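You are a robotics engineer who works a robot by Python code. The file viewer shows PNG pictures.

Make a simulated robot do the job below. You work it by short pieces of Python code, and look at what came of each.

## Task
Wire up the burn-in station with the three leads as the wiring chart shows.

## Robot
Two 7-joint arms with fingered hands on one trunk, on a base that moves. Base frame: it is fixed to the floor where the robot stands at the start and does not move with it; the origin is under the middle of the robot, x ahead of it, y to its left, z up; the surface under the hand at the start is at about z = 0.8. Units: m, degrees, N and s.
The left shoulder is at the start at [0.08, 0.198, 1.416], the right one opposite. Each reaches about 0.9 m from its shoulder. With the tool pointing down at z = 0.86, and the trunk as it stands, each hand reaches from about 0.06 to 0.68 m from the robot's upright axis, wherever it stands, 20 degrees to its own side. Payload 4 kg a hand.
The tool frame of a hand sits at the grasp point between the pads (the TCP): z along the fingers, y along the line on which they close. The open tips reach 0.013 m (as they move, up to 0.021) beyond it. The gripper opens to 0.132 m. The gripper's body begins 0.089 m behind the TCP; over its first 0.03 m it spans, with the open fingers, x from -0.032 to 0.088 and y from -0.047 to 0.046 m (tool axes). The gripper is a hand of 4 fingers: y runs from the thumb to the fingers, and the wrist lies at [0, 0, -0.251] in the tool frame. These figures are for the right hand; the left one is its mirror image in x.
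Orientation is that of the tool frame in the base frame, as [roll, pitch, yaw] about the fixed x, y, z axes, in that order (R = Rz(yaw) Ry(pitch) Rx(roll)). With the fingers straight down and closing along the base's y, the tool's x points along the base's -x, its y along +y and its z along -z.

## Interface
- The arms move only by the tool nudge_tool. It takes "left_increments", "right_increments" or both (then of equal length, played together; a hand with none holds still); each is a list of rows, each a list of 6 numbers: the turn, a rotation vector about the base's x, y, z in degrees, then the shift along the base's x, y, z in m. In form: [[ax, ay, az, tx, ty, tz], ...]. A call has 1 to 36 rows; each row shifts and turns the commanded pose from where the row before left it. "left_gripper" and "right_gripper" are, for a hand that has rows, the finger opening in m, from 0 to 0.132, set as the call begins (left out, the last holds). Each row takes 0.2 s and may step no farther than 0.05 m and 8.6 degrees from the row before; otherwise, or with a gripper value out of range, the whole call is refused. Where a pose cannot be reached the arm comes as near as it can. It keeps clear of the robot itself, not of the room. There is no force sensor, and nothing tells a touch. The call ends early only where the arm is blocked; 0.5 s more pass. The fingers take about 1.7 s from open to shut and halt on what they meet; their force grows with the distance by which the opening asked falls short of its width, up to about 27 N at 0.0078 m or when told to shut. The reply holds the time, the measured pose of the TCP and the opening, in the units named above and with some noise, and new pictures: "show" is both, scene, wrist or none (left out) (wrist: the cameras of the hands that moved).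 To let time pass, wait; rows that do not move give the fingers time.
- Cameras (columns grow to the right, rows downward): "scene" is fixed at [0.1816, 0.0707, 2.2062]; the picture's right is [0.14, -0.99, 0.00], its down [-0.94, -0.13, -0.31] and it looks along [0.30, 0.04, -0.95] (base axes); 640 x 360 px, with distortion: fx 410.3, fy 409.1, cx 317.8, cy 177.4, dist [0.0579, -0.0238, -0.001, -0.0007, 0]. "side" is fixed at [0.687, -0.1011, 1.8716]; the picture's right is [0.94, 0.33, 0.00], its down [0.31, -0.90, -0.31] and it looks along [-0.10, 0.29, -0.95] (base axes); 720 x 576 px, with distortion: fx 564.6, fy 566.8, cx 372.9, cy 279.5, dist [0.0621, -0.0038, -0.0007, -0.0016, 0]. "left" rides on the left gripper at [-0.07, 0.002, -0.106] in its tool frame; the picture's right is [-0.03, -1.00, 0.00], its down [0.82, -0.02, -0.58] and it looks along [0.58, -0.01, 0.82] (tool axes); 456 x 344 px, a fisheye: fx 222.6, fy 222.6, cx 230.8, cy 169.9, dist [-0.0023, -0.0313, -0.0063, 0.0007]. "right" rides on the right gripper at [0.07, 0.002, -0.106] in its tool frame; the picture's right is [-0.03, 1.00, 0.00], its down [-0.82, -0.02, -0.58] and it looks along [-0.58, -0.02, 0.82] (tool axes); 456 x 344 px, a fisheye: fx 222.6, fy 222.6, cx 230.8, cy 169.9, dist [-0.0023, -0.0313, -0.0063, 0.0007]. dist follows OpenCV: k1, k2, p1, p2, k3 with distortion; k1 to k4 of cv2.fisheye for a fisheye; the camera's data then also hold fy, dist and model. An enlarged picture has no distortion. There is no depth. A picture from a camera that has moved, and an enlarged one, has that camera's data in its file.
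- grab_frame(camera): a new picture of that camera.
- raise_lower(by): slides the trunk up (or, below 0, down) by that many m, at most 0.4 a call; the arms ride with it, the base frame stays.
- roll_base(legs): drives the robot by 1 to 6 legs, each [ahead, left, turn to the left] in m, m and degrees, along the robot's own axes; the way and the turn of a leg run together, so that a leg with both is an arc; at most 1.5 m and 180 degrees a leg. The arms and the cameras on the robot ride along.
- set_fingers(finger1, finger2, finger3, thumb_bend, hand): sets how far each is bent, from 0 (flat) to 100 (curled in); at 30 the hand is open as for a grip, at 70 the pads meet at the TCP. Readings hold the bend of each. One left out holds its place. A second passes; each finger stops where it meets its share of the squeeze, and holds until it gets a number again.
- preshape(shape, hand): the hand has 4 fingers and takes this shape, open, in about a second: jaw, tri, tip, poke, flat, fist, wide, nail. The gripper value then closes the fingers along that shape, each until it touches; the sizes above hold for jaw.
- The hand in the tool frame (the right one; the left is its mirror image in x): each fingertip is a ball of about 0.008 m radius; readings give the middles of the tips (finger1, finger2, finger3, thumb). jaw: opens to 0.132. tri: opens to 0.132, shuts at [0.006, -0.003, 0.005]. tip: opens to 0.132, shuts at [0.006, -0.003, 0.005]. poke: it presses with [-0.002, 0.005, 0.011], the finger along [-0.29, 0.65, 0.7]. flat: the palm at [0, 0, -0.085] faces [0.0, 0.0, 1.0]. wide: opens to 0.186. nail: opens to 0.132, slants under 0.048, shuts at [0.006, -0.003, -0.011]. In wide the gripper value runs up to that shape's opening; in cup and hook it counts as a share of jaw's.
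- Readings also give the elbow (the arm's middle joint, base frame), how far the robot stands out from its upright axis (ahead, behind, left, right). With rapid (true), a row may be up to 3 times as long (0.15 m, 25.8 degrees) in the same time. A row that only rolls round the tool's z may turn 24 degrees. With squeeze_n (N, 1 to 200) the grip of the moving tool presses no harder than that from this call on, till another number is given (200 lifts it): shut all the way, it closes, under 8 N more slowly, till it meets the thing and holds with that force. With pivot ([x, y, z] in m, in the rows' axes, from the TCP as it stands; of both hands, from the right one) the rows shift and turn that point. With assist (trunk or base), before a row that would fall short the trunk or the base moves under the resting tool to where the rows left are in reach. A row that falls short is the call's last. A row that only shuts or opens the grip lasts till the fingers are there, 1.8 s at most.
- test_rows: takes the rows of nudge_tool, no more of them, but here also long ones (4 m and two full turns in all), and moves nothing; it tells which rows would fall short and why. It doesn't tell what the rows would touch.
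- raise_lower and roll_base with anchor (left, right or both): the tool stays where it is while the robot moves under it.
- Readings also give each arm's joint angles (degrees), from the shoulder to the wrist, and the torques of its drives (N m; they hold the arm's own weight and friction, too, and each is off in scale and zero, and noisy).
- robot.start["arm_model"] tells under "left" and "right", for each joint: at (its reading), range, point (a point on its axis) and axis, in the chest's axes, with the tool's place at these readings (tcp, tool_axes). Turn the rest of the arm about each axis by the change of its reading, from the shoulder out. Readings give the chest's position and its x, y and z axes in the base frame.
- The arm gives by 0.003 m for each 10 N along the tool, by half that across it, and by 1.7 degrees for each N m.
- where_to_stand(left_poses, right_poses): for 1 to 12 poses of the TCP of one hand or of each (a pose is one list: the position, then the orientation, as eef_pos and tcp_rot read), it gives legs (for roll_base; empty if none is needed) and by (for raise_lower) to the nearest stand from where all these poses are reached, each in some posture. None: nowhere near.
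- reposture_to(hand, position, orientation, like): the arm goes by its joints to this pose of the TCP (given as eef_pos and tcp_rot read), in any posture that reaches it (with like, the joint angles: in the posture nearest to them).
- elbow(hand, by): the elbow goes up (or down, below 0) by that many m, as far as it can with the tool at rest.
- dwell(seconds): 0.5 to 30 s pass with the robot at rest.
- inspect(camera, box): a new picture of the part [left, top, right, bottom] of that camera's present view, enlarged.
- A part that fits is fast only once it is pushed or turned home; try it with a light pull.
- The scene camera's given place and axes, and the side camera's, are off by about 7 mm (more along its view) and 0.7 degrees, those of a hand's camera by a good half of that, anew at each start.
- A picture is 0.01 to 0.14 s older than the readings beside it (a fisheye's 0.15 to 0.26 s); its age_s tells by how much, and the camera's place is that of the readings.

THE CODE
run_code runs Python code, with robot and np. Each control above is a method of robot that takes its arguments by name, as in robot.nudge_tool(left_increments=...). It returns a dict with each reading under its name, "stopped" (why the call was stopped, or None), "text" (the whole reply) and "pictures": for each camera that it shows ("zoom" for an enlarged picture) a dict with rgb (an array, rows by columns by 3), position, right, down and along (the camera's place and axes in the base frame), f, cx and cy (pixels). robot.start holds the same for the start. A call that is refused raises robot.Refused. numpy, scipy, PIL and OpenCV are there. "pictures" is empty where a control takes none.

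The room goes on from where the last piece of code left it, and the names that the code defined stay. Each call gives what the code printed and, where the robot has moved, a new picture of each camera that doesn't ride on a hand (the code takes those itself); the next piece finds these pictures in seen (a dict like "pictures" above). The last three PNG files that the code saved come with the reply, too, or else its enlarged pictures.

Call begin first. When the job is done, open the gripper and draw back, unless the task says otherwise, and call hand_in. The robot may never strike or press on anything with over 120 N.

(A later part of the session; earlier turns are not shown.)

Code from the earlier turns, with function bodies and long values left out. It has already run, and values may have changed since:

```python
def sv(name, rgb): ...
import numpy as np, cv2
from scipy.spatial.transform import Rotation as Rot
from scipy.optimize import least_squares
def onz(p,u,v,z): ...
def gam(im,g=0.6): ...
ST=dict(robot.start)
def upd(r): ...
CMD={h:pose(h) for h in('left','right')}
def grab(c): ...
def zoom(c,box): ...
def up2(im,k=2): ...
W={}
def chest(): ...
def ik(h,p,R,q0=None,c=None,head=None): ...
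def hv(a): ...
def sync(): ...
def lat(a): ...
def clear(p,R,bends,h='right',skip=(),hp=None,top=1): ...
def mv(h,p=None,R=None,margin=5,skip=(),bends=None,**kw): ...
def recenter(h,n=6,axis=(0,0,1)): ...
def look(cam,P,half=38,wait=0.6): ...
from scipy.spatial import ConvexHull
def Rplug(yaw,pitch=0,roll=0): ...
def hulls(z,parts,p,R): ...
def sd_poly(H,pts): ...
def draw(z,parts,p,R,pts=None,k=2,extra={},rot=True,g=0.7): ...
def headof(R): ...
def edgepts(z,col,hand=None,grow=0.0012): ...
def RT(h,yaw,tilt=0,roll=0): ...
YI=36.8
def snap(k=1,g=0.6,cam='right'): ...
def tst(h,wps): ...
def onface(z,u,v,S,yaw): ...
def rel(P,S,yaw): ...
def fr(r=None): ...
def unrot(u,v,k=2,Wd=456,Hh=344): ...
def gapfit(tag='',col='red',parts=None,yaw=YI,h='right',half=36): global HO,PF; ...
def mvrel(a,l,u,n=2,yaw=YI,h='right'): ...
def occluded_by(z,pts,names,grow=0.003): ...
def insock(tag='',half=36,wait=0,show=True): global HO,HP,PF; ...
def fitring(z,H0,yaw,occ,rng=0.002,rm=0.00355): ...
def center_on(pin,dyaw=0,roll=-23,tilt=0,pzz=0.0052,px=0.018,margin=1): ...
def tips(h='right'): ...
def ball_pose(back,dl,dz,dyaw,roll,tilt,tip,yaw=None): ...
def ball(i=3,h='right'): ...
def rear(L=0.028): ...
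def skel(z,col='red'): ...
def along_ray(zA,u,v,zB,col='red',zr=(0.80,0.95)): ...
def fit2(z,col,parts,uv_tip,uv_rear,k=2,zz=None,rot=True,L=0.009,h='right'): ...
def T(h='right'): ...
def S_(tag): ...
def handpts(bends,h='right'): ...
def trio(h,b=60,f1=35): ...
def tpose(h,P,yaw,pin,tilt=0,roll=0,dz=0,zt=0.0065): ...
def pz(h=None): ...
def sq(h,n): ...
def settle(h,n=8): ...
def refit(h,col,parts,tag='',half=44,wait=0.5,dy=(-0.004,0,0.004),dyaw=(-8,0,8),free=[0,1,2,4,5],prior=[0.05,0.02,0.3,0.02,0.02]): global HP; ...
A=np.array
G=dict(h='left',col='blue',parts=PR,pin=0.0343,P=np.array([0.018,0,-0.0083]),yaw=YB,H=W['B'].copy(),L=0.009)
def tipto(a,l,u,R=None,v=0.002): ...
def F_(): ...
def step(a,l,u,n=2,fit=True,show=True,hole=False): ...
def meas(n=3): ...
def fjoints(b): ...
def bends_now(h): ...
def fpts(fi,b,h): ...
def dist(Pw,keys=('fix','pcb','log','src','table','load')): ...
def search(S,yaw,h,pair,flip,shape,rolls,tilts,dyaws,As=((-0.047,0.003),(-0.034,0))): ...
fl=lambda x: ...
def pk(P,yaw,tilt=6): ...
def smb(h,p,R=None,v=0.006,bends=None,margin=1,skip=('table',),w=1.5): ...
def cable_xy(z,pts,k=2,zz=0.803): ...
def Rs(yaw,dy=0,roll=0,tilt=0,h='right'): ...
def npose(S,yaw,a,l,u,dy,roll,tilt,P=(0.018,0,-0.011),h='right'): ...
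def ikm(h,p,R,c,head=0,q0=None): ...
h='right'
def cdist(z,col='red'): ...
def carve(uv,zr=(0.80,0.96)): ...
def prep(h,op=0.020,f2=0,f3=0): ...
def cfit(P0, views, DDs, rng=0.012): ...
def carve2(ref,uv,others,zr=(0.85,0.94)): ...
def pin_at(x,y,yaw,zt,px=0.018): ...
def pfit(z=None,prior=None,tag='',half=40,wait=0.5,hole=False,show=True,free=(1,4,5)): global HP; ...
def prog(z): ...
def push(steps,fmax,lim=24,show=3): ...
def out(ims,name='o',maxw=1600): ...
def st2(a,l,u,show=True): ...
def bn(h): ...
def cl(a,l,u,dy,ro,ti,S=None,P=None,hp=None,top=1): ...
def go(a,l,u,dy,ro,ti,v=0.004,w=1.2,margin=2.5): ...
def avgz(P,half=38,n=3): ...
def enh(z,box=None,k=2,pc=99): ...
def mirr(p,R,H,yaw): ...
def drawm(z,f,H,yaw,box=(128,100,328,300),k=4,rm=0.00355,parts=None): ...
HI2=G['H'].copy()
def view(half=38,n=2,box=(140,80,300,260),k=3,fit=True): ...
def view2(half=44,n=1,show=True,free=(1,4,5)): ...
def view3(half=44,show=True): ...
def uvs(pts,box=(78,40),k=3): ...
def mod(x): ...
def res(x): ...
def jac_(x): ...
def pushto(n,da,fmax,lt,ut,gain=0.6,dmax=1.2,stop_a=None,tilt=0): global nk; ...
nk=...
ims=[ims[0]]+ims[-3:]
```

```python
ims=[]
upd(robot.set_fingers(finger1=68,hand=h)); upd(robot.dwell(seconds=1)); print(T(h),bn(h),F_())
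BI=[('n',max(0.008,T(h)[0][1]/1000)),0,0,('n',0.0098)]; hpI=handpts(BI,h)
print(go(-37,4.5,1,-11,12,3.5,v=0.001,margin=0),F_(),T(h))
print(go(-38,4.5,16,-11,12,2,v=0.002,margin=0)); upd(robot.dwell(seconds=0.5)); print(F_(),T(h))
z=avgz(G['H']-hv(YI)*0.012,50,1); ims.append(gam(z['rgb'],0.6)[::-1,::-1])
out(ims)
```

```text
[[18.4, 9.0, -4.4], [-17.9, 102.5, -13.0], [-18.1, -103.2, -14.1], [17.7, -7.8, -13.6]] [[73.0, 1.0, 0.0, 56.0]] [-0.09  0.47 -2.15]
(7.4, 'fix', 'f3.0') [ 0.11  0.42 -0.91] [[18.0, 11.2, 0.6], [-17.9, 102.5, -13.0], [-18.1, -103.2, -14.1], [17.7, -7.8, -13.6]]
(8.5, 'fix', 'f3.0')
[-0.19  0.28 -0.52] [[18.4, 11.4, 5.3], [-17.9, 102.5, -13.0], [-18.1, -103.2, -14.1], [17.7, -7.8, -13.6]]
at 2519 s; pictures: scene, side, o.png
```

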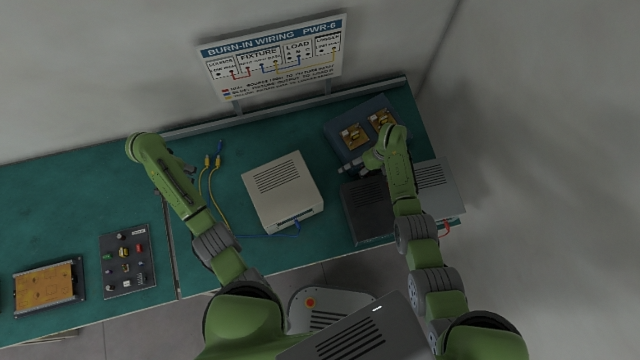

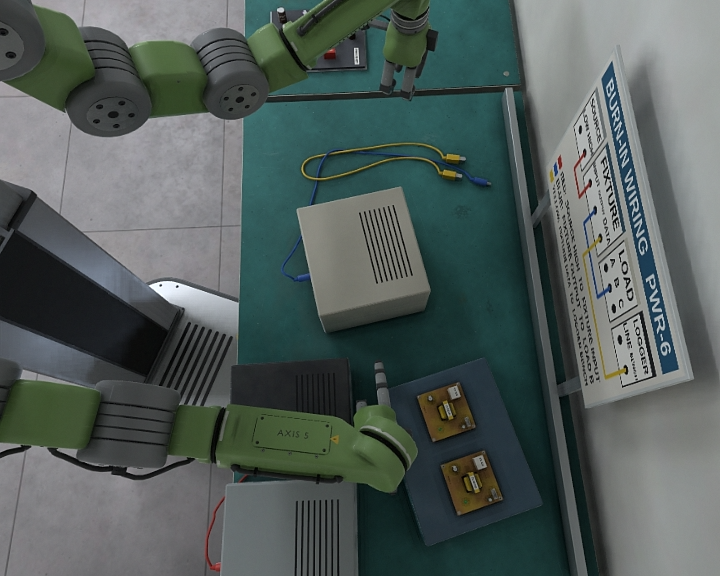

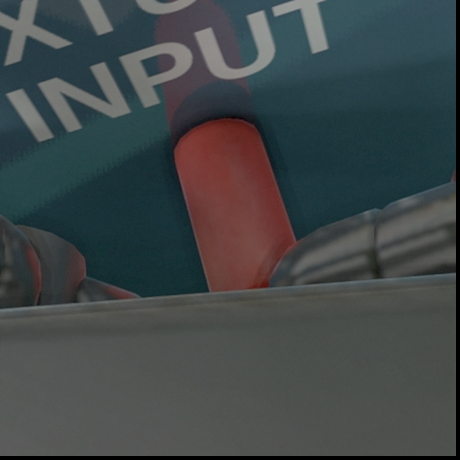

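```python
ims=[]
BI=[68,0,0,('n',0.0098)]; hpI=handpts(BI,h)
print(go(-38,3.5,34,-11,12,1,v=0.003,margin=0)); upd(robot.dwell(seconds=0.5)); print(F_(),T(h))
z=avgz(G['H']-hv(YI)*0.018,50,1); ims.append(gam(z['rgb'],0.6)[::-1,::-1])
print(go(-38,3.5,125,-11,12,0,v=0.01,margin=0)); 
upd(robot.preshape(shape='nail',hand=h)); upd(robot.nudge_tool(right_increments=[[0]*6],right_gripper=0.03,squeeze_n=200)); print(settle(h))
# look at OUTPUT and DATA from above the source
p=W['OUTPUT']-hv(YI)*0.05+lat(YI)*0.03; p[2]=0.96
mv(h,p,RT(h,YI)); ims.append(snap(2))
out(ims)
```

```text
(10.8, 'fix', 'f3.1')
[ 0.56 -0.01 -0.66] [[18.4, 11.4, 5.3], [-17.9, 102.5, -13.0], [-18.1, -103.2, -14.1], [17.7, -7.8, -13.6]]
(11.8, 'log', 'f1.1')
[[18.1, 23.6, -10.4], [-17.8, 23.1, -9.7], [-17.7, -23.4, -11.2], [17.9, -22.9, -10.9]]
right at [ 0.6991 -0.1302  0.9573] err mm [-0.2  0.4 -2.7] q [-6.8, 32.7, 24.2, 43.9, 135.6, 126.0, 15.7] t 2531.7
at 2532 s; pictures: scene, side, o.png
```

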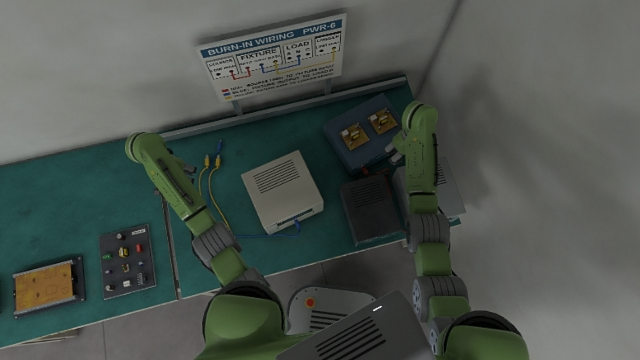

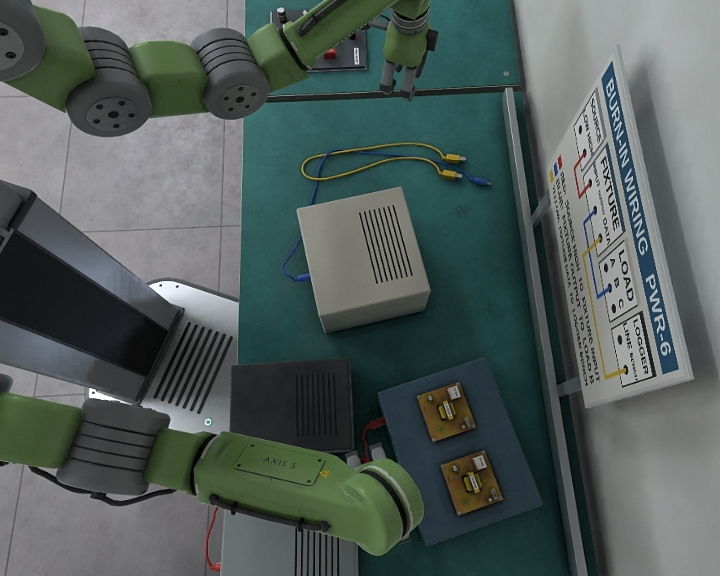

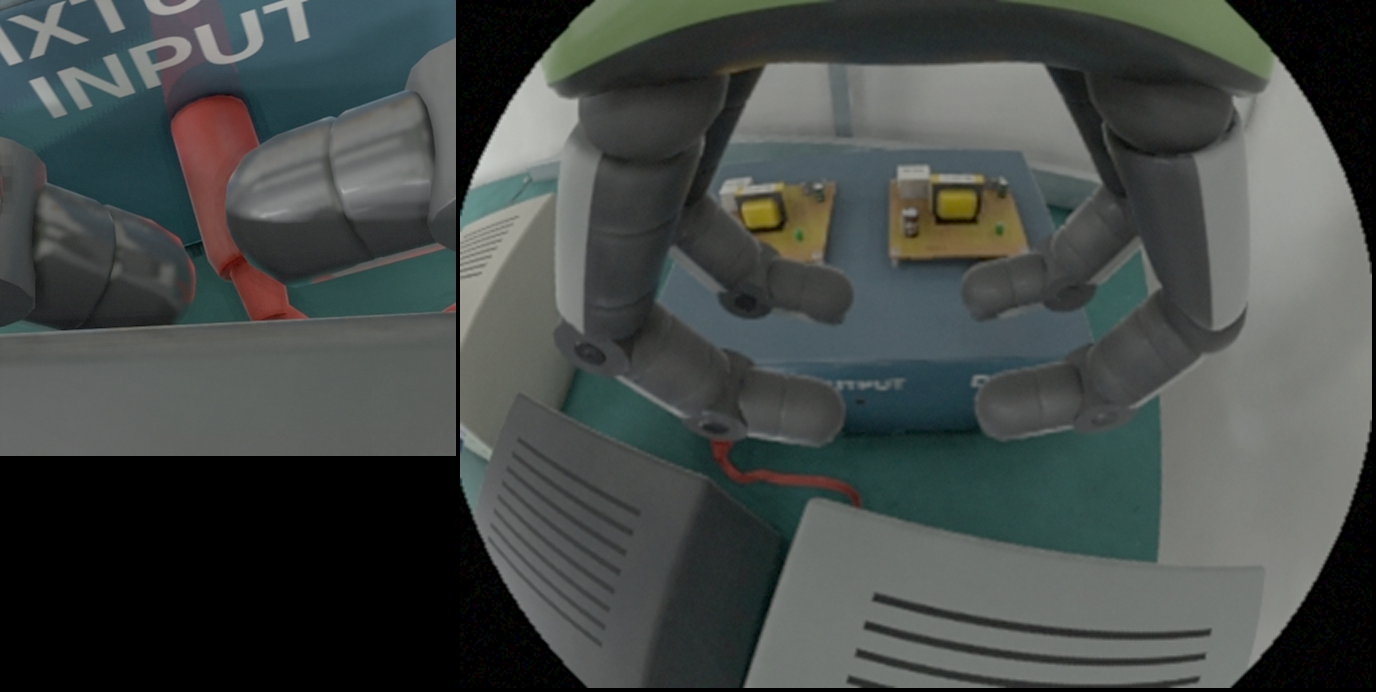

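```python
ims=[]
upd(robot.nudge_tool(right_increments=[[0]*6],right_gripper=0.045)); settle(h)
ZV={}
for nm in ('OUTPUT','DATA'):
    for j,(aa,zz,ti) in enumerate([(-0.045,0.935,-5),(-0.075,0.945,5)]):
        p=W[nm]+hv(YI)*aa; p[2]=zz; R=Rs(YI,0,0,ti)
        c=clear(p,R,bends_now(h),h); 
        while c[0]<6: p[2]+=0.004; c=clear(p,R,bends_now(h),h)
        mv(h,p,R,margin=3,quiet=True); recenter(h,4)
        z=avgz(W[nm],38,3); ZV[nm,j]=z; print(nm,p,c)
        ims.append(enh(z,(128,128,328,328),3,95))
out(ims,maxw=1300)
```

```text
recenter [-0.   0.4 -0.4] [-0.11 -0.05 -0.29] sd [0.2 0.5 0.5]
OUTPUT [ 0.6854 -0.1035  0.935 ] (21.0, 'src', 'f4.2')
recenter [0.  0.6 0.7] [0.11 0.43 0.13] sd [0.5 0.4 0.9]
OUTPUT [ 0.6614 -0.1215  0.945 ] (15.2, 'src', 'f4.2')
recenter [ 0.4 -1.7 -0. ] [-0.18 -0.26  0.33] sd [0.7 0.8 1.4]
DATA [ 0.7327 -0.1669  0.935 ] (24.7, 'src', 'f1.1')
recenter [0.8 0.5 0.2] [-0.04 -0.03 -0.2 ] sd [0.3 0.5 0.9]
DATA [ 0.7087 -0.1849  0.945 ] (15.2, 'src', 'f1.2')
at 2552 s; pictures: scene, side, o.png
```

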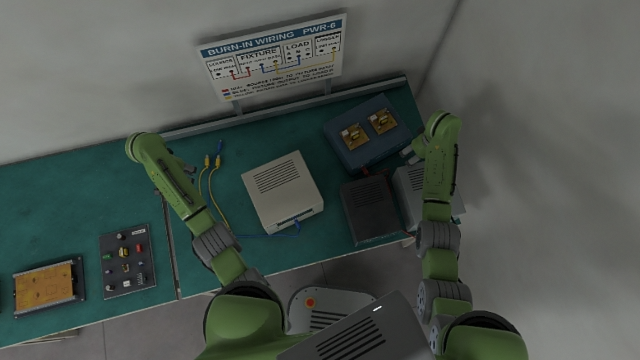

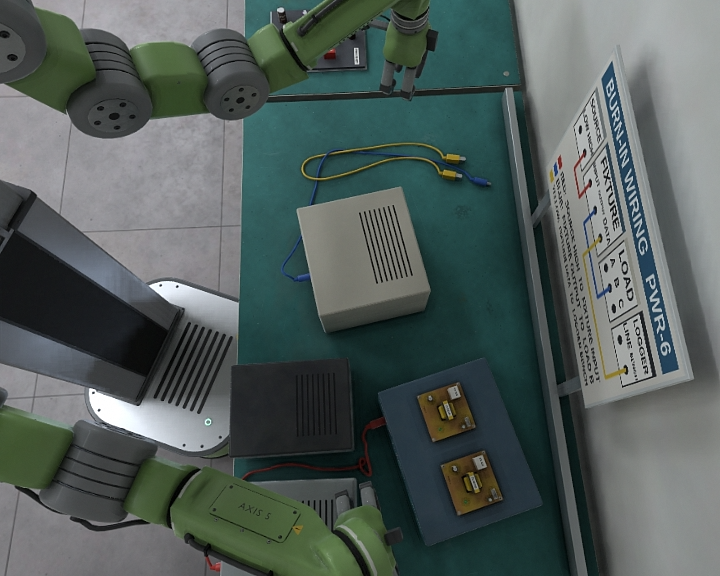

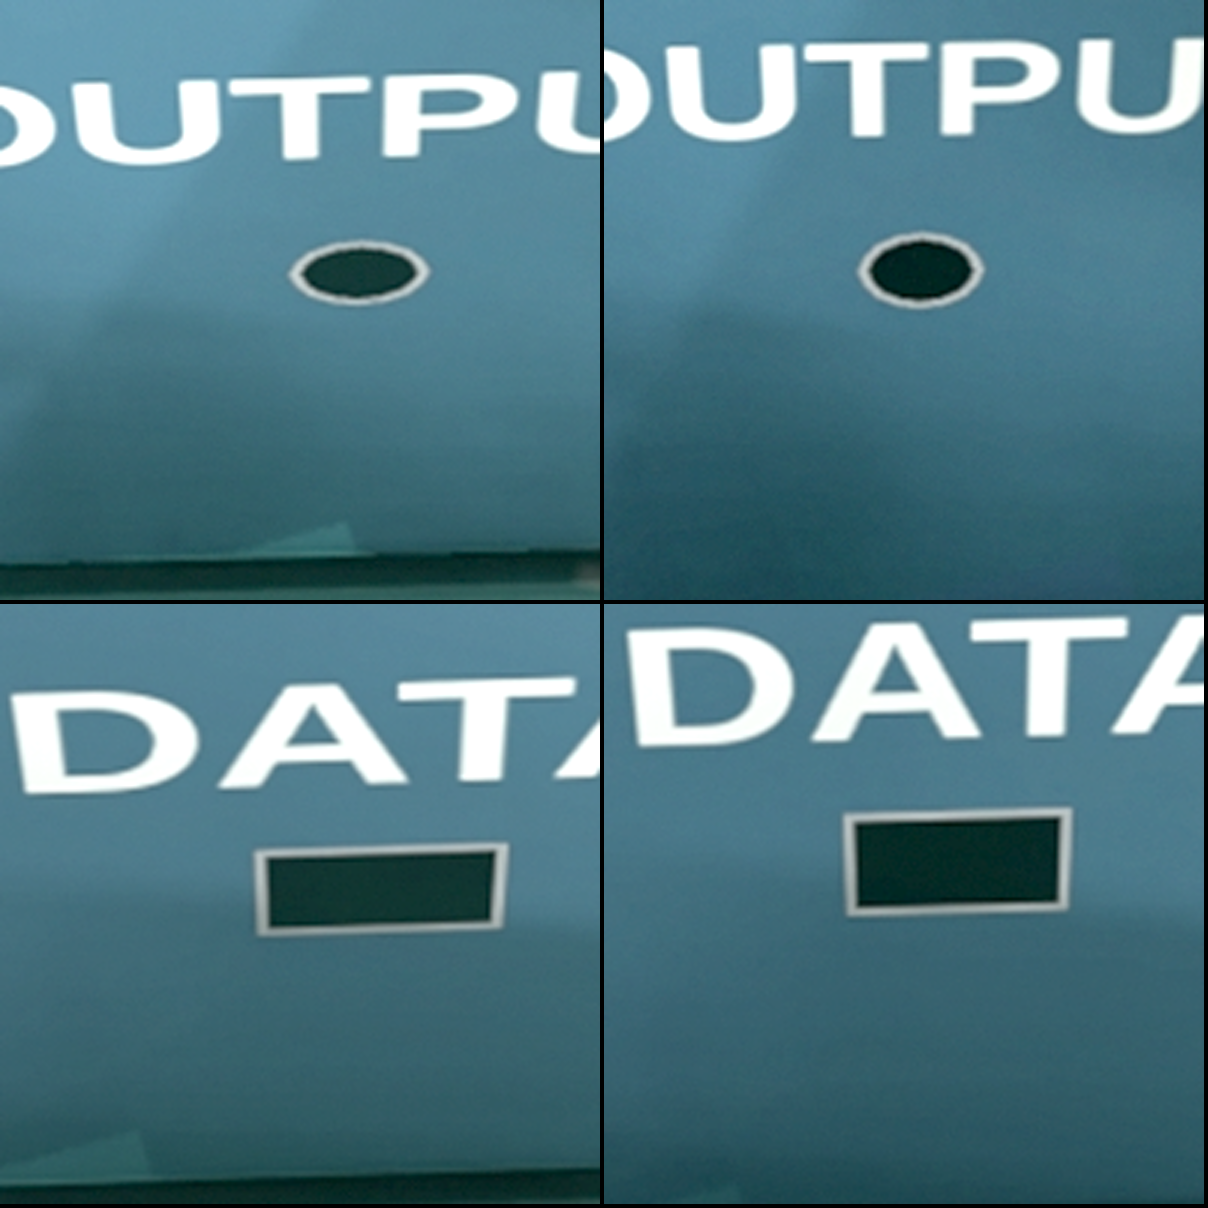

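```python
def U(pts,off): return uvs(A(pts,float)-off,(128,128),3)
o0=U([(360,273)],(0,0))[0]; o1=U([(921,270)],(604,0))[0]
for s in (-0.003,0,0.003):
    print(s,'OUT',[rel(onface(ZV['OUTPUT',j],*o,W['OUTPUT']+hv(YI)*s,YI),W['OUTPUT'],YI) for j,o in enumerate((o0,o1))])
d0=U([(268,858),(497,852),(491,921),(271,927)],(0,604)); d1=U([(855,822),(1060,817),(1057,902),(857,907)],(604,604))
for s in (-0.003,0,0.003):
    for j,d in enumerate((d0,d1)):
        C=A([rel(onface(ZV['DATA',j],*q,W['DATA']+hv(YI)*s,YI),W['DATA'],YI) for q in d]); print(s,j,C.mean(0).round(1),'w',(C[1,1]-C[0,1]).round(2),(C[2,1]-C[3,1]).round(2),'h',(C[0,2]-C[3,2]).round(2),(C[1,2]-C[2,2]).round(2),'tilt',(C[1,2]-C[0,2]).round(2))
print(rel(HI2,W['INPUT'],YI))
```

```text
-0.003 OUT [array([-3.  ,  3.59,  7.61]), array([-3.  ,  1.59,  5.14])]
0 OUT [array([-0.  ,  3.75,  1.84]), array([0.  , 1.66, 1.23])]
0.003 OUT [array([ 3.  ,  3.91, -3.92]), array([ 3.  ,  1.72, -2.67])]
-0.003 0 [-3.   4.8  6. ] w 12.48 12.39 h 8.33 8.3 tilt 0.15
-0.003 1 [-3.   3.8  6.2] w 12.47 12.5 h 8.56 8.55 tilt 0.08
0 0 [0.  5.  0.2] w 12.85 12.77 h 8.58 8.56 tilt 0.16
0 1 [0.  3.9 2.3] w 12.73 12.76 h 8.74 8.73 tilt 0.08
0.003 0 [ 3.   5.2 -5.6] w 13.23 13.14 h 8.83 8.81 tilt 0.16
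0.003 1 [ 3.   4.1 -1.5] w 12.98 13.02 h 8.9 8.9 tilt 0.09
[-1.15  1.1  -2.28]
at 2552 s; pictures: none, as the robot has not moved
```

```python
ims=[]
W['OUTPUT']=W['OUTPUT']+lat(YI)*0.0025+[0,0,0.0]; W['DATA']=W['DATA']+lat(YI)*0.004+hv(YI)*-0.001
mv(h,A([0.55,-0.2,1.0]),RT(h,YI),quiet=True)
z1=zoom('side',[270,110,510,230]); ims.append(up2(gam(z1['rgb'],0.7),2))
z2=zoom('side',[400,125,500,205]); ims.append(gam(z2['rgb'],0.7))
z3=zoom('side',[285,130,385,210]); ims.append(gam(z3['rgb'],0.7))
out(ims,maxw=1500)
```

```text
at 2553 s; pictures: scene, side
```

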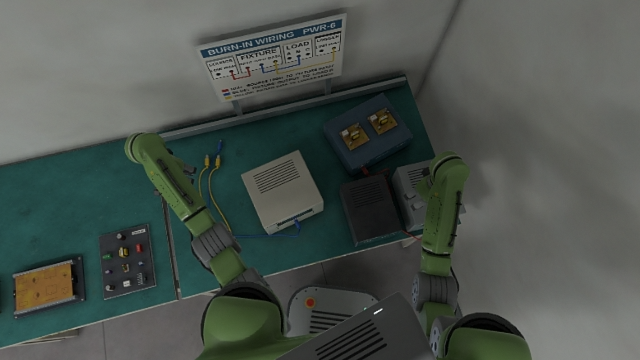

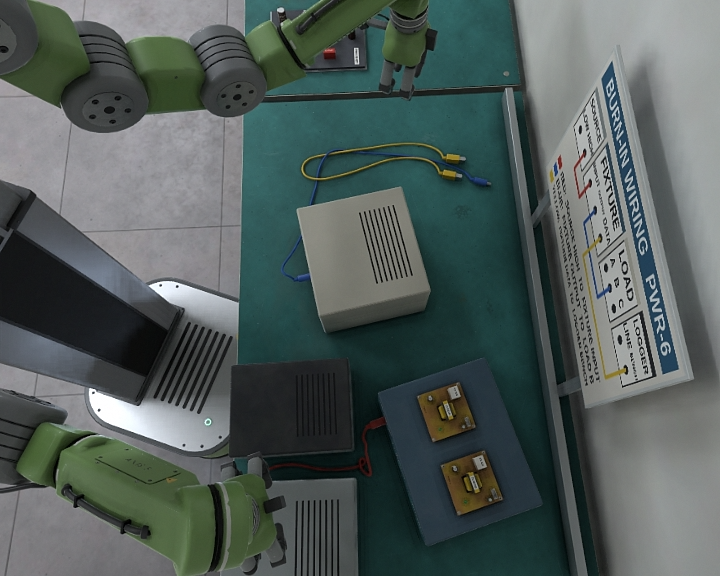

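```python
print([i.shape for i in ims])
sv('a.png',up2(gam(z1['rgb'],0.7),2)[150:1000] if False else cv2.resize(ims[0],None,fx=1,fy=1)); sv('b.png',ims[1]); sv('c.png',ims[2])
```

```text
[(1158, 1440, 3), (579, 720, 3), (579, 720, 3)]
at 2553 s; pictures: a.png, b.png, c.png
```

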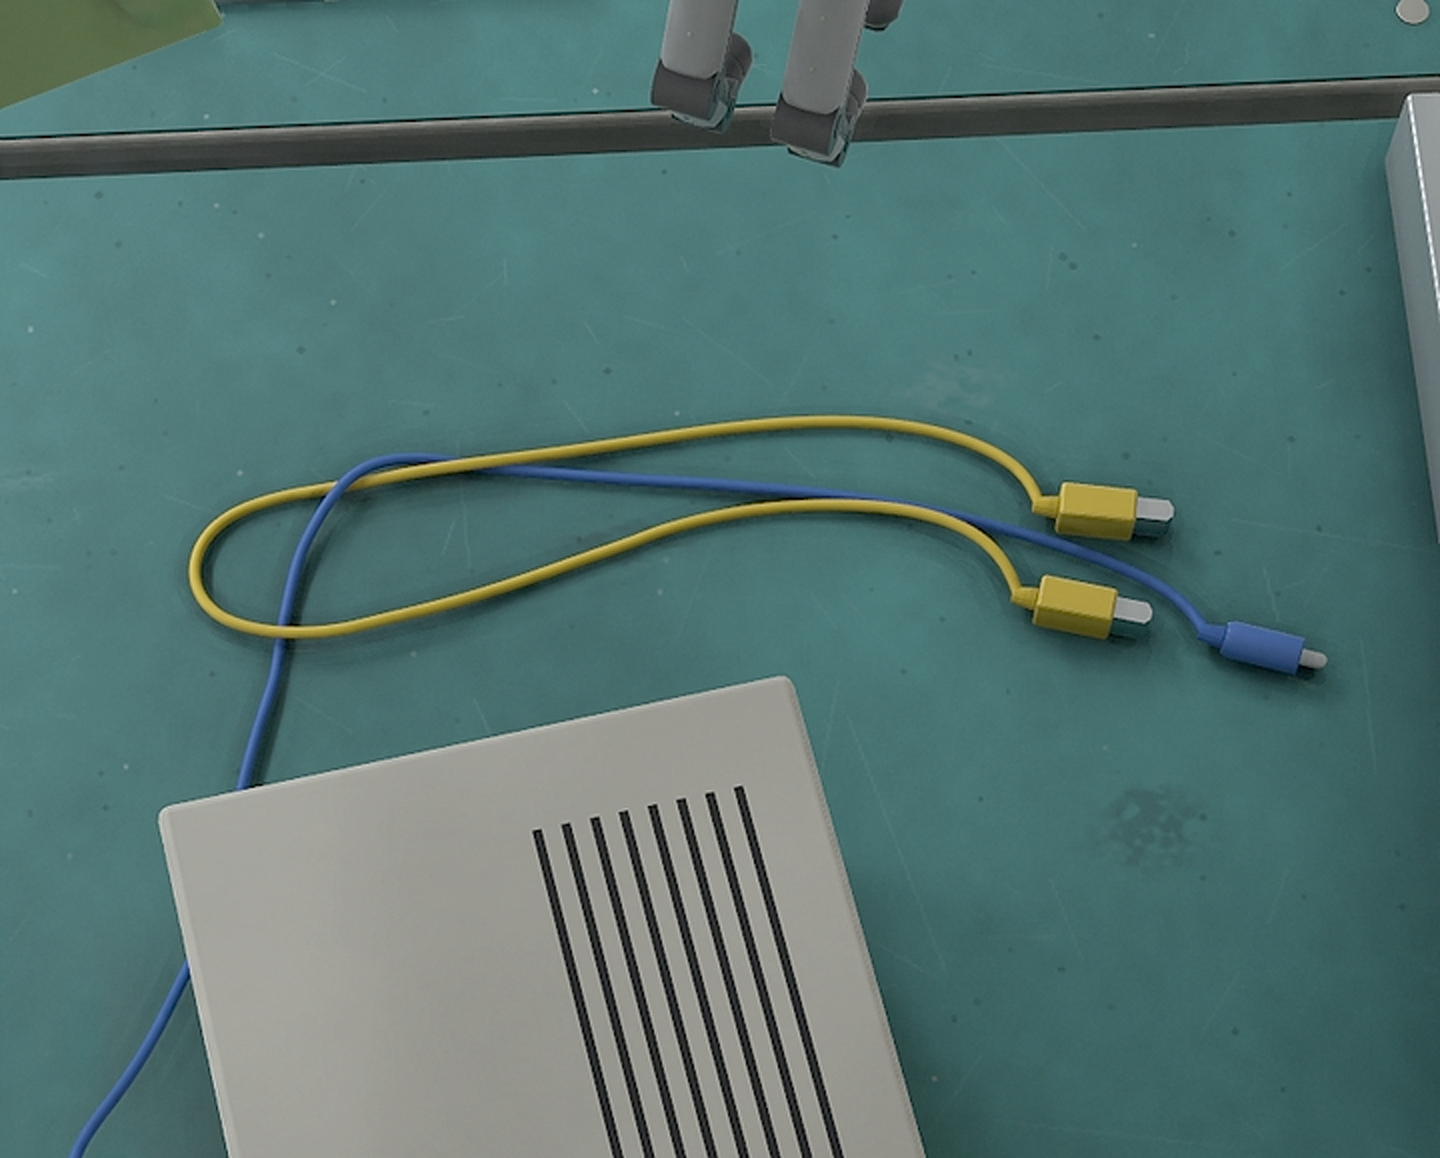

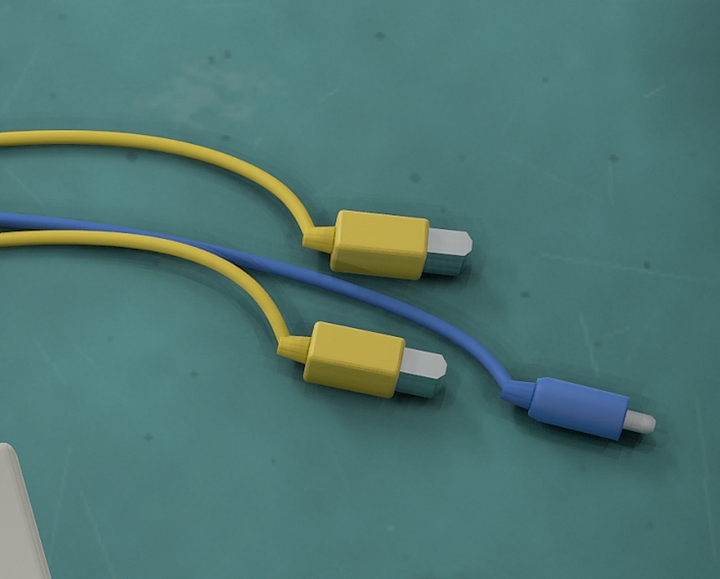

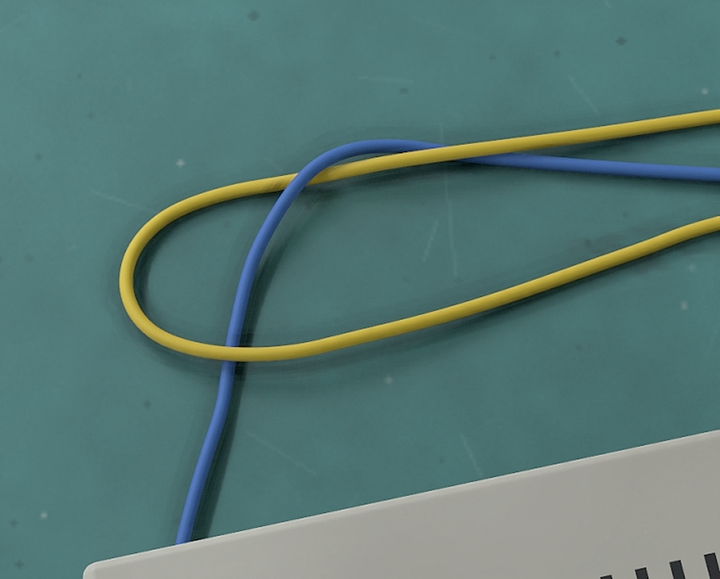

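```python
print({k:v for k,v in ST.items() if 'stand' in k or 'robot' in k or 'trunk' in k})
def pz_(zz,u,v,zh): return onz(zz,u,v,zh)
pts={'YLf':(428,238),'YLr':(338,228),'YRf':(403,357),'YRr':(312,340),'BLf':(624,417),'BLr':(533,398)}
PP={k:onz(z2,*v,0.816 if k[0]=='Y' else 0.807) for k,v in pts.items()}; print({k:np.round(v,3) for k,v in PP.items()})
print('loop',[np.round(onz(z3,*q,0.803),3) for q in [(125,280),(235,355),(298,182),(460,152)]])
for c,hd in [((0.06,0.28,1.35),0),((0.06,0.28,1.35),15),((0.04,0.33,1.33),15),((0.08,0.25,1.33),10)]:
    print(c,hd,'edge dist',round(0.366-A(c[:2])@hv(20)[:2],3))
    for nm,p,yw in [('YR',(0.64,0.505,0.80),10),('BL',(0.71,0.515,0.798),5),('up',(0.42,0.47,1.05),10),('upL',(0.38,0.58,1.05),10),('lay',(0.60,0.62,0.80),15)]:
        print('   ',nm,ik('left',A(p),RT('left',yw),c=c,head=hd))
print(ST['left_joint angles'],Rot.from_matrix(CMD['left'][1]).as_euler('xyz',degrees=True),Rot.from_matrix(RT('left',10)).as_euler('xyz',degrees=True))
```

```text
{'trunk travel left (down, up)': [-0.802, 0.038], 'robot x, y, heading': [0.0629, -0.002, -0.0], 'stands out': [0.552, 0.275, 0.63, 0.277]}
{'YLf': array([0.658, 0.54 , 0.816]), 'YLr': array([0.632, 0.534, 0.816]), 'YRf': array([0.662, 0.5  , 0.816]), 'YRr': array([0.636, 0.497, 0.816]), 'BLf': array([0.728, 0.507, 0.807]), 'BLr': array([0.702, 0.505, 0.807])}
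loop [array([0.35 , 0.414, 0.803]), array([0.39 , 0.401, 0.803]), array([0.387, 0.461, 0.803]), array([0.429, 0.486, 0.803])]
(0.06, 0.28, 1.35) 0 edge dist 0.214
    YR (array([   3.,   22.,   19.,   49.,   35., -109.,  -48.]), np.float64(0.0), np.float64(0.0))
    BL (array([  4.,  62., -12.,  19.,  23., -82., -66.]), np.float64(1.0), np.float64(0.1))
    up (array([  -1.,  -58.,   92.,   88.,   72., -161.,   -7.]), np.float64(25.5), np.float64(5.0))
    upL (array([  23.,  -63.,   92.,   93.,   72., -161.,  -32.]), np.float64(24.3), np.float64(4.8))
    lay (array([  17.,   16.,   21.,   54.,   36., -112.,  -56.]), np.float64(0.0), np.float64(0.0))
(0.06, 0.28, 1.35) 15 edge dist 0.214
    YR (array([-13.,  43.,   5.,  32.,  29., -96., -53.]), np.float64(0.0), np.float64(0.0))
    BL (array([-13.,  63., -12.,  19.,  22., -78., -65.]), np.float64(31.7), np.float64(4.3))
    up (array([ -18.,  -41.,   92.,   70.,   72., -161.,   -5.]), np.float64(25.5), np.float64(4.3))
    upL (array([   2.,  -50.,   92.,   80.,   72., -161.,  -26.]), np.float64(26.4), np.float64(4.9))
    lay (array([  -1.,   32.,   13.,   41.,   32., -103.,  -57.]), np.float64(0.0), np.float64(0.0))
(0.04, 0.33, 1.33) 15 edge dist 0.216
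    YR (array([-18.,  52.,  -1.,  26.,  28., -93., -49.]), np.float64(0.0), np.float64(0.0))
    BL (array([-17.,  66., -12.,  19.,  23., -79., -60.]), np.float64(37.7), np.float64(5.2))
    up (array([ -26.,  -32.,   92.,   62.,   72., -161.,    3.]), np.float64(33.8), np.float64(5.1))
    upL (array([  -8.,  -48.,   92.,   79.,   72., -161.,  -16.]), np.float64(36.3), np.float64(6.7))
    lay (array([  -6.,   33.,   14.,   40.,   34., -106.,  -50.]), np.float64(0.0), np.float64(0.0))
(0.08, 0.25, 1.33) 10 edge dist 0.205
    YR (array([  -5.,   25.,   19.,   47.,   36., -111.,  -50.]), np.float64(0.0), np.float64(0.0))
    BL (array([ -4.,  64., -12.,  19.,  24., -84., -67.]), np.float64(4.9), np.float64(0.7))
    up (array([  -7.,  -55.,   92.,   87.,   72., -161.,  -11.]), np.float64(35.8), np.float64(7.0))
    upL (array([  16.,  -59.,   92.,   91.,   72., -161.,  -34.]), np.float64(35.1), np.float64(7.0))
    lay (array([   9.,   21.,   21.,   51.,   37., -113.,  -57.]), np.float64(0.0), np.float64(0.0))
[44.1, 21.9, 32.3, 55.1, 54.5, -140.7, -80.0] [180.    0.1  -0.4] [180.   0.  10.]
at 2553 s; pictures: none, as the robot has not moved
```

```python
ims=[]
s_=grab('side'); print([np.round(onz(s_,*q,0.8),3) for q in [(245,103),(500,92)]])
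upd(robot.raise_lower(by=0.03)); sync()
Lh='left'
p=A([0.12,0.62,0.95]); R=RT(Lh,-5,0)
print(tst(Lh,[(p+[0.15,0,0.05],R),(p,R)]))
```

```text
[array([0.173, 0.524, 0.8  ]), array([0.695, 0.735, 0.8  ])]
every row is in reach
at 2555 s; pictures: scene, side
```

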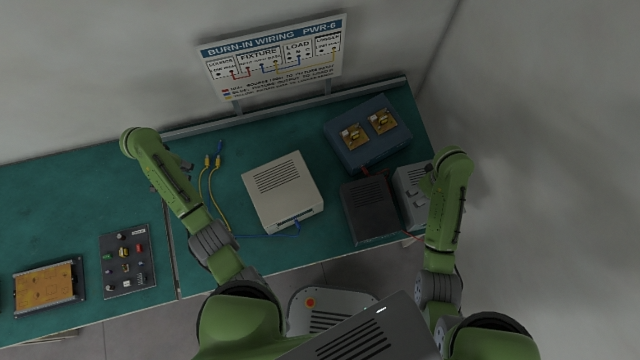

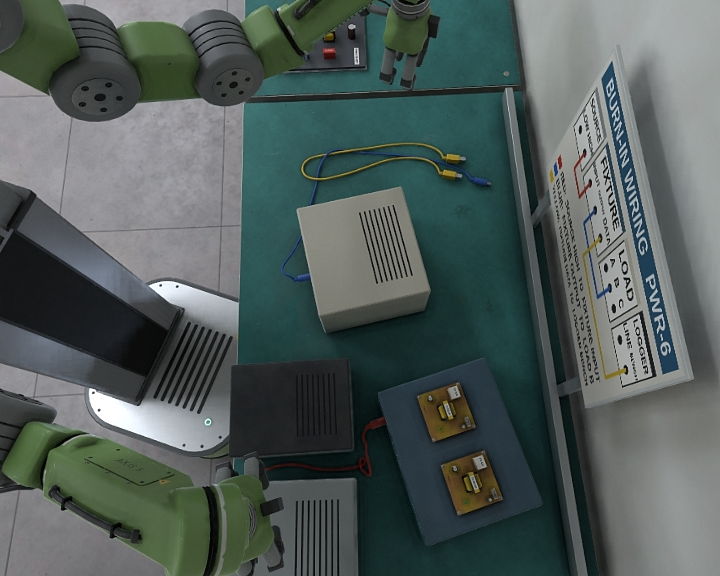

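```python
ims=[]
p=A([0.06,0.60,0.97]); R=RT(Lh,-25,0)
print(tst(Lh,[(A([0.3,0.6,1.02]),RT(Lh,-10)),(p,R)]))
upd(robot.nudge_tool(left_increments=[[0]*6],left_gripper=0.045,squeeze_n=200))
mv(Lh,A([0.3,0.6,1.02]),RT(Lh,-10)); mv(Lh,p,R)
upd(robot.dwell(seconds=0.6)); cL=grab('left'); ims.append(up2(gam(cL['rgb'],0.6),2)[::-1,::-1]); out(ims)
```

```text
every row is in reach
left at [0.2995 0.5992 1.0196] err mm [-0.5 -0.8 -0.4] q [69.0, -5.1, 53.9, 64.9, 62.1, -150.0, -107.0] t 2557.6 
left at [0.0608 0.5979 0.9731] err mm [ 0.8 -2.1  3.1] q [102.0, -4.1, 37.8, 78.0, 58.4, -145.3, -158.9] t 2560.1
at 2561 s; pictures: scene, side, o.png
```

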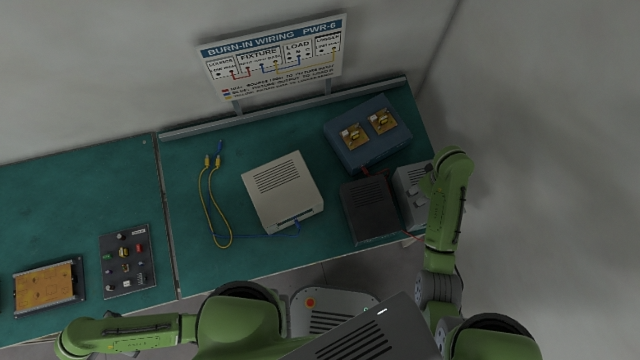

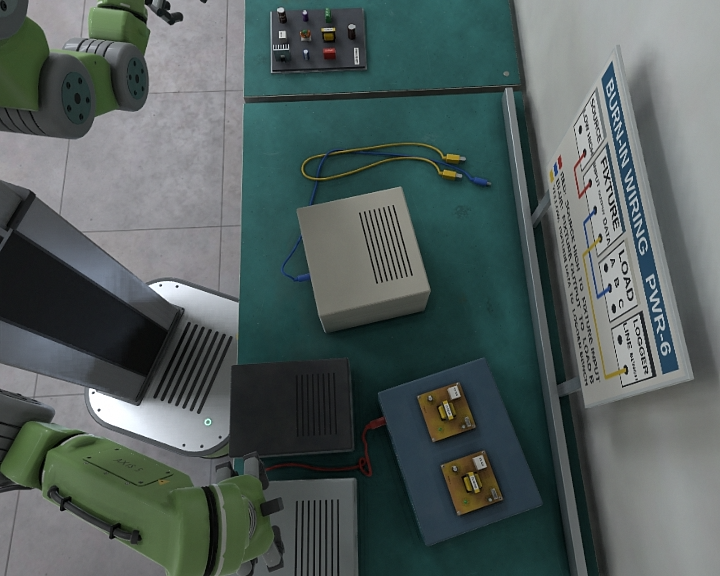

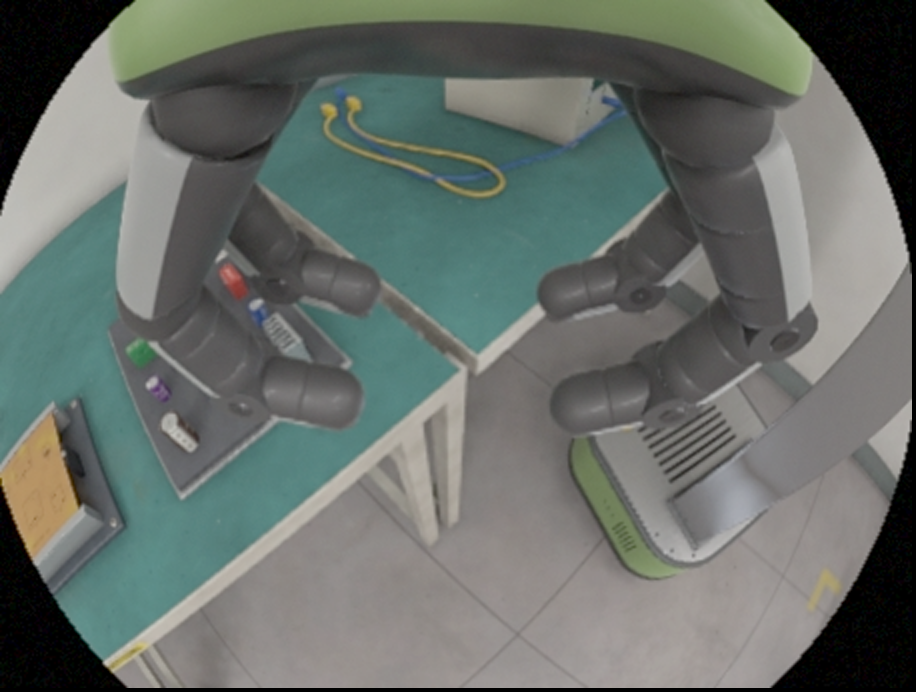

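```python
for q in [(452,527),(445,522),(459,520),(430,545)]: print('leg',np.round(onz(cL,*unrot(*q,2,456,344),0.0),3))
for q in [(572,455),(600,520),(635,572),(670,575)]: print('base',np.round(onz(cL,*unrot(*q,2,456,344),0.03),3))
s_=grab('side')
for q in [(170,278),(240,303),(215,455),(86,405)]: print('base top',np.round(onz(s_,*q,0.28),3))
```

```text
leg [0.208 0.529 0.   ]
leg [0.226 0.539 0.   ]
leg [0.217 0.506 0.   ]
leg [0.187 0.595 0.   ]
base [0.242 0.178 0.03 ]
base [0.057 0.2   0.03 ]
base [-0.106  0.187  0.03 ]
base [-0.167  0.109  0.03 ]
base top [-0.05   0.201  0.28 ]
base top [0.173 0.198 0.28 ]
base top [ 0.279 -0.209  0.28 ]
base top [-0.103 -0.201  0.28 ]
at 2561 s; pictures: none, as the robot has not moved
```

```python
ims=[]
mv(Lh,A([0.3,0.58,1.02]),RT(Lh,-10),quiet=True); mv(Lh,A([0.52,0.33,1.0]),RT(Lh,12))
r=upd(robot.roll_base(legs=[[0.0,0.12,-5],[0.025,0.093,0]])); print(r['stopped'],ST['robot x, y, heading'],chest()[0],ST['left_eef_pos'],ST['right_eef_pos'])
sync()
```

```text
left at [0.5194 0.3273 1.002 ] err mm [-0.6 -2.7  2. ] q [19.1, -21.4, 73.0, 55.1, 50.9, -135.7, -46.5] t 2565.4 
None [0.1011, 0.2102, -4.8] [0.1069 0.2192 1.4318] [0.5869, 0.5045, 0.9993] [0.5707, -0.025, 1.03]
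at 2569 s; pictures: scene, side
```

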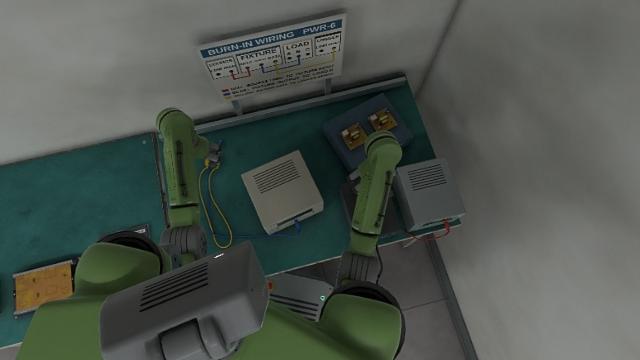

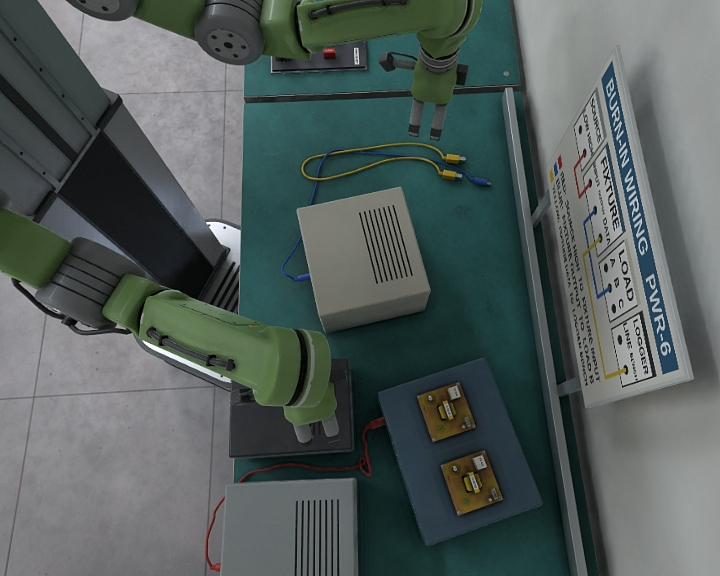

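```python
ims=[]
h='left'; col='yellow'
YC=A([0.652,0.499,0.809]); ZY=[]
for yw,dz in [(8,0.035),(-35,0.035),(50,0.035)]:
    p=YC+hv(yw)*0.004+[0,0,dz]; R=RT(h,yw)
    t=tst(h,[(p,R)]); print(t)
    mv(h,p,R,quiet=True); recenter(h,4); z=avgz(YC,44,2) if False else look(h,YC,44,0.5); ZY.append(z); ims.append(gam(z['rgb'],0.7)[::-1,::-1])
out(ims)
```

```text
every row is in reach
recenter [0.  1.  2.3] [-0.13  0.23 -0.2 ] sd [0.8 0.8 1. ]
every row is in reach
recenter [-0.7 -1.1 -1. ] [ 0.04 -0.21  0.48] sd [0.4 0.4 0.5]
every row is in reach
recenter [-0.4  0.6 -0.1] [-0.02  0.21 -0.45] sd [1.  0.6 0.7]
at 2585 s; pictures: scene, side, o.png
```

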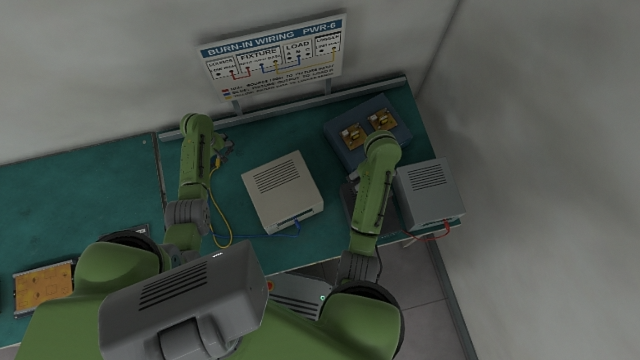

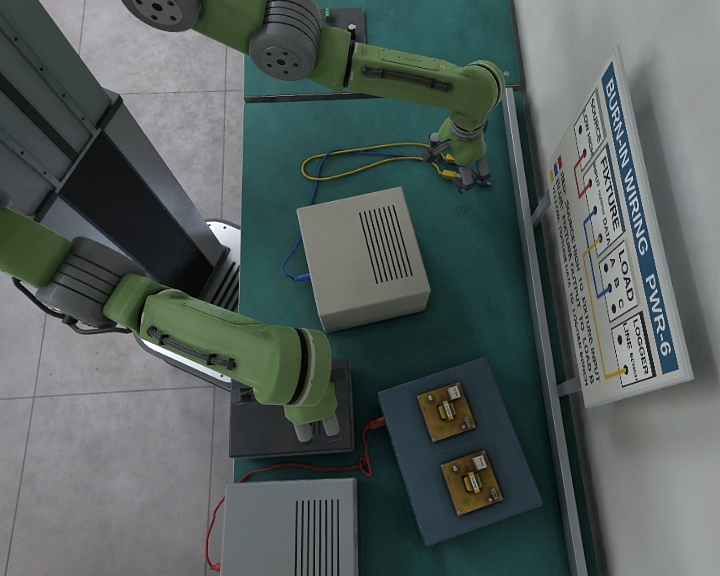

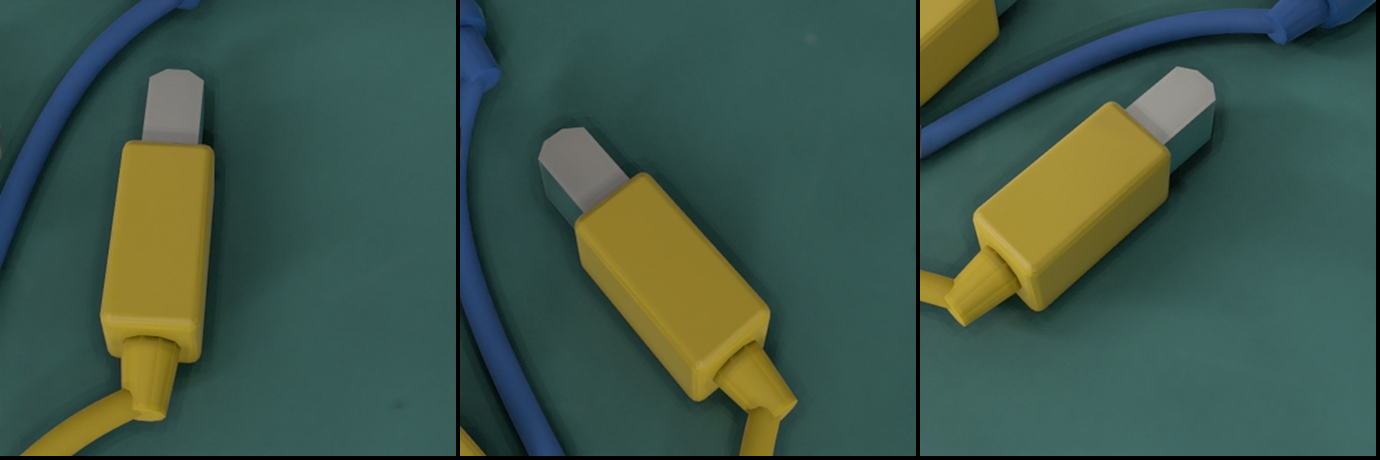

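```python
ims=[]
def rbox(x0,x1,w,hh,rc):
    d=A([[np.cos(a)*np.cos(b),np.sin(a)*np.cos(b),np.sin(b)] for a in np.radians(np.arange(0,360,22.5)+1e-3) for b in np.radians([-89,-60,-30,-1e-3,1e-3,30,60,89])])
    c=np.where(d>0,A([x1-rc,w/2-rc,hh/2-rc]),A([x0+rc,-w/2+rc,-hh/2+rc])); P=c+d*rc; return P[ConvexHull(P).vertices]
def cone(x0,r0,x1,r1):
    an=np.radians(np.arange(0,360,15)); return np.vstack([np.c_[np.full(len(an),x),r*np.cos(an),r*np.sin(an)] for x,r in((x0,r0),(x1,r1))])
def ymodel(w,hh,L,rc,r0,r1,Lr): return [rbox(-L,0,w,hh,rc)*0.001,cone(-L,r0,-L-Lr,r1)*0.001]
ZT=0.8003
EP=[edgepts(z,'yellow','left') for z in ZY]
x=A([12.5,16,28,1.2,4.2,2.6,8.5]+[0,0,7]*3); P0=A([0.662,0.5,0])
gs=[fit2(ZY[0],'yellow',ymodel(*x[:7]),(174,95),(150,395),k=1,zz=0.8083,L=0.012,h='left')]
P0=gs[0]['p']; x[9::3]=headof(gs[0]['R'])[0]
def poseY(x,j): return A([P0[0]+x[7+3*j]*0.001,P0[1]+x[8+3*j]*0.001,ZT+x[1]/2000]),Rplug(x[9+3*j])
def resY(x,sel):
    M=ymodel(*x[:7]); o=[]
    for j,z in enumerate(ZY):
        p,R=poseY(x,j); s=z['f']/((p-z['position'])@z['along'])
        o.append(np.min([sd_poly(H,sel[j]) for H in hulls(z,M,p,R)],0)/s*1000)
    return o
for gate in (3,1.5,0.6,0.3):
    sel=[e[np.abs(r)<gate] for e,r in zip(EP,resY(x,EP))]
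    f_=lambda x: np.concatenate(resY(x,sel))
    x=least_squares(f_,x,loss='cauchy',f_scale=gate/4,jac=lambda x:np.array([(f_(x+np.eye(len(x))[i]*0.02)-f_(x-np.eye(len(x))[i]*0.02))/0.04 for i in range(len(x))]).T,max_nfev=15).x
    print(gate,np.round(x,2),[len(s) for s in sel],np.sqrt((f_(x)**2).mean()).round(3))
XY=x
for j,z in enumerate(ZY): ims.append(draw(z,ymodel(*x[:7]),*poseY(x,j),None,k=2))
out(ims[:2],maxw=1900)
```

```text
[0.6588 0.5083 0.8083] 5.2 492 0.33
3 [13.05 15.34 26.9   1.56  3.77  3.09  9.17  0.4   0.19  5.34 -0.45 -0.49  6.06 -0.1  -0.05  5.37] [528, 480, 462] 0.484
1.5 [13.08 15.35 26.95  1.62  3.92  2.79  9.02  0.39  0.24  5.6  -0.42 -0.44  6.32 -0.08  0.    5.63] [512, 458, 449] 0.232
0.6 [13.09 15.37 26.98  1.66  3.94  2.71  8.95  0.38  0.27  5.71 -0.41 -0.43  6.39 -0.07  0.02  5.71] [499, 441, 434] 0.067
0.3 [13.1  15.38 26.99  1.68  3.93  2.7   8.93  0.38  0.28  5.78 -0.41 -0.42  6.4  -0.07  0.02  5.72] [495, 436, 429] 0.046
at 2585 s; pictures: o.png
```

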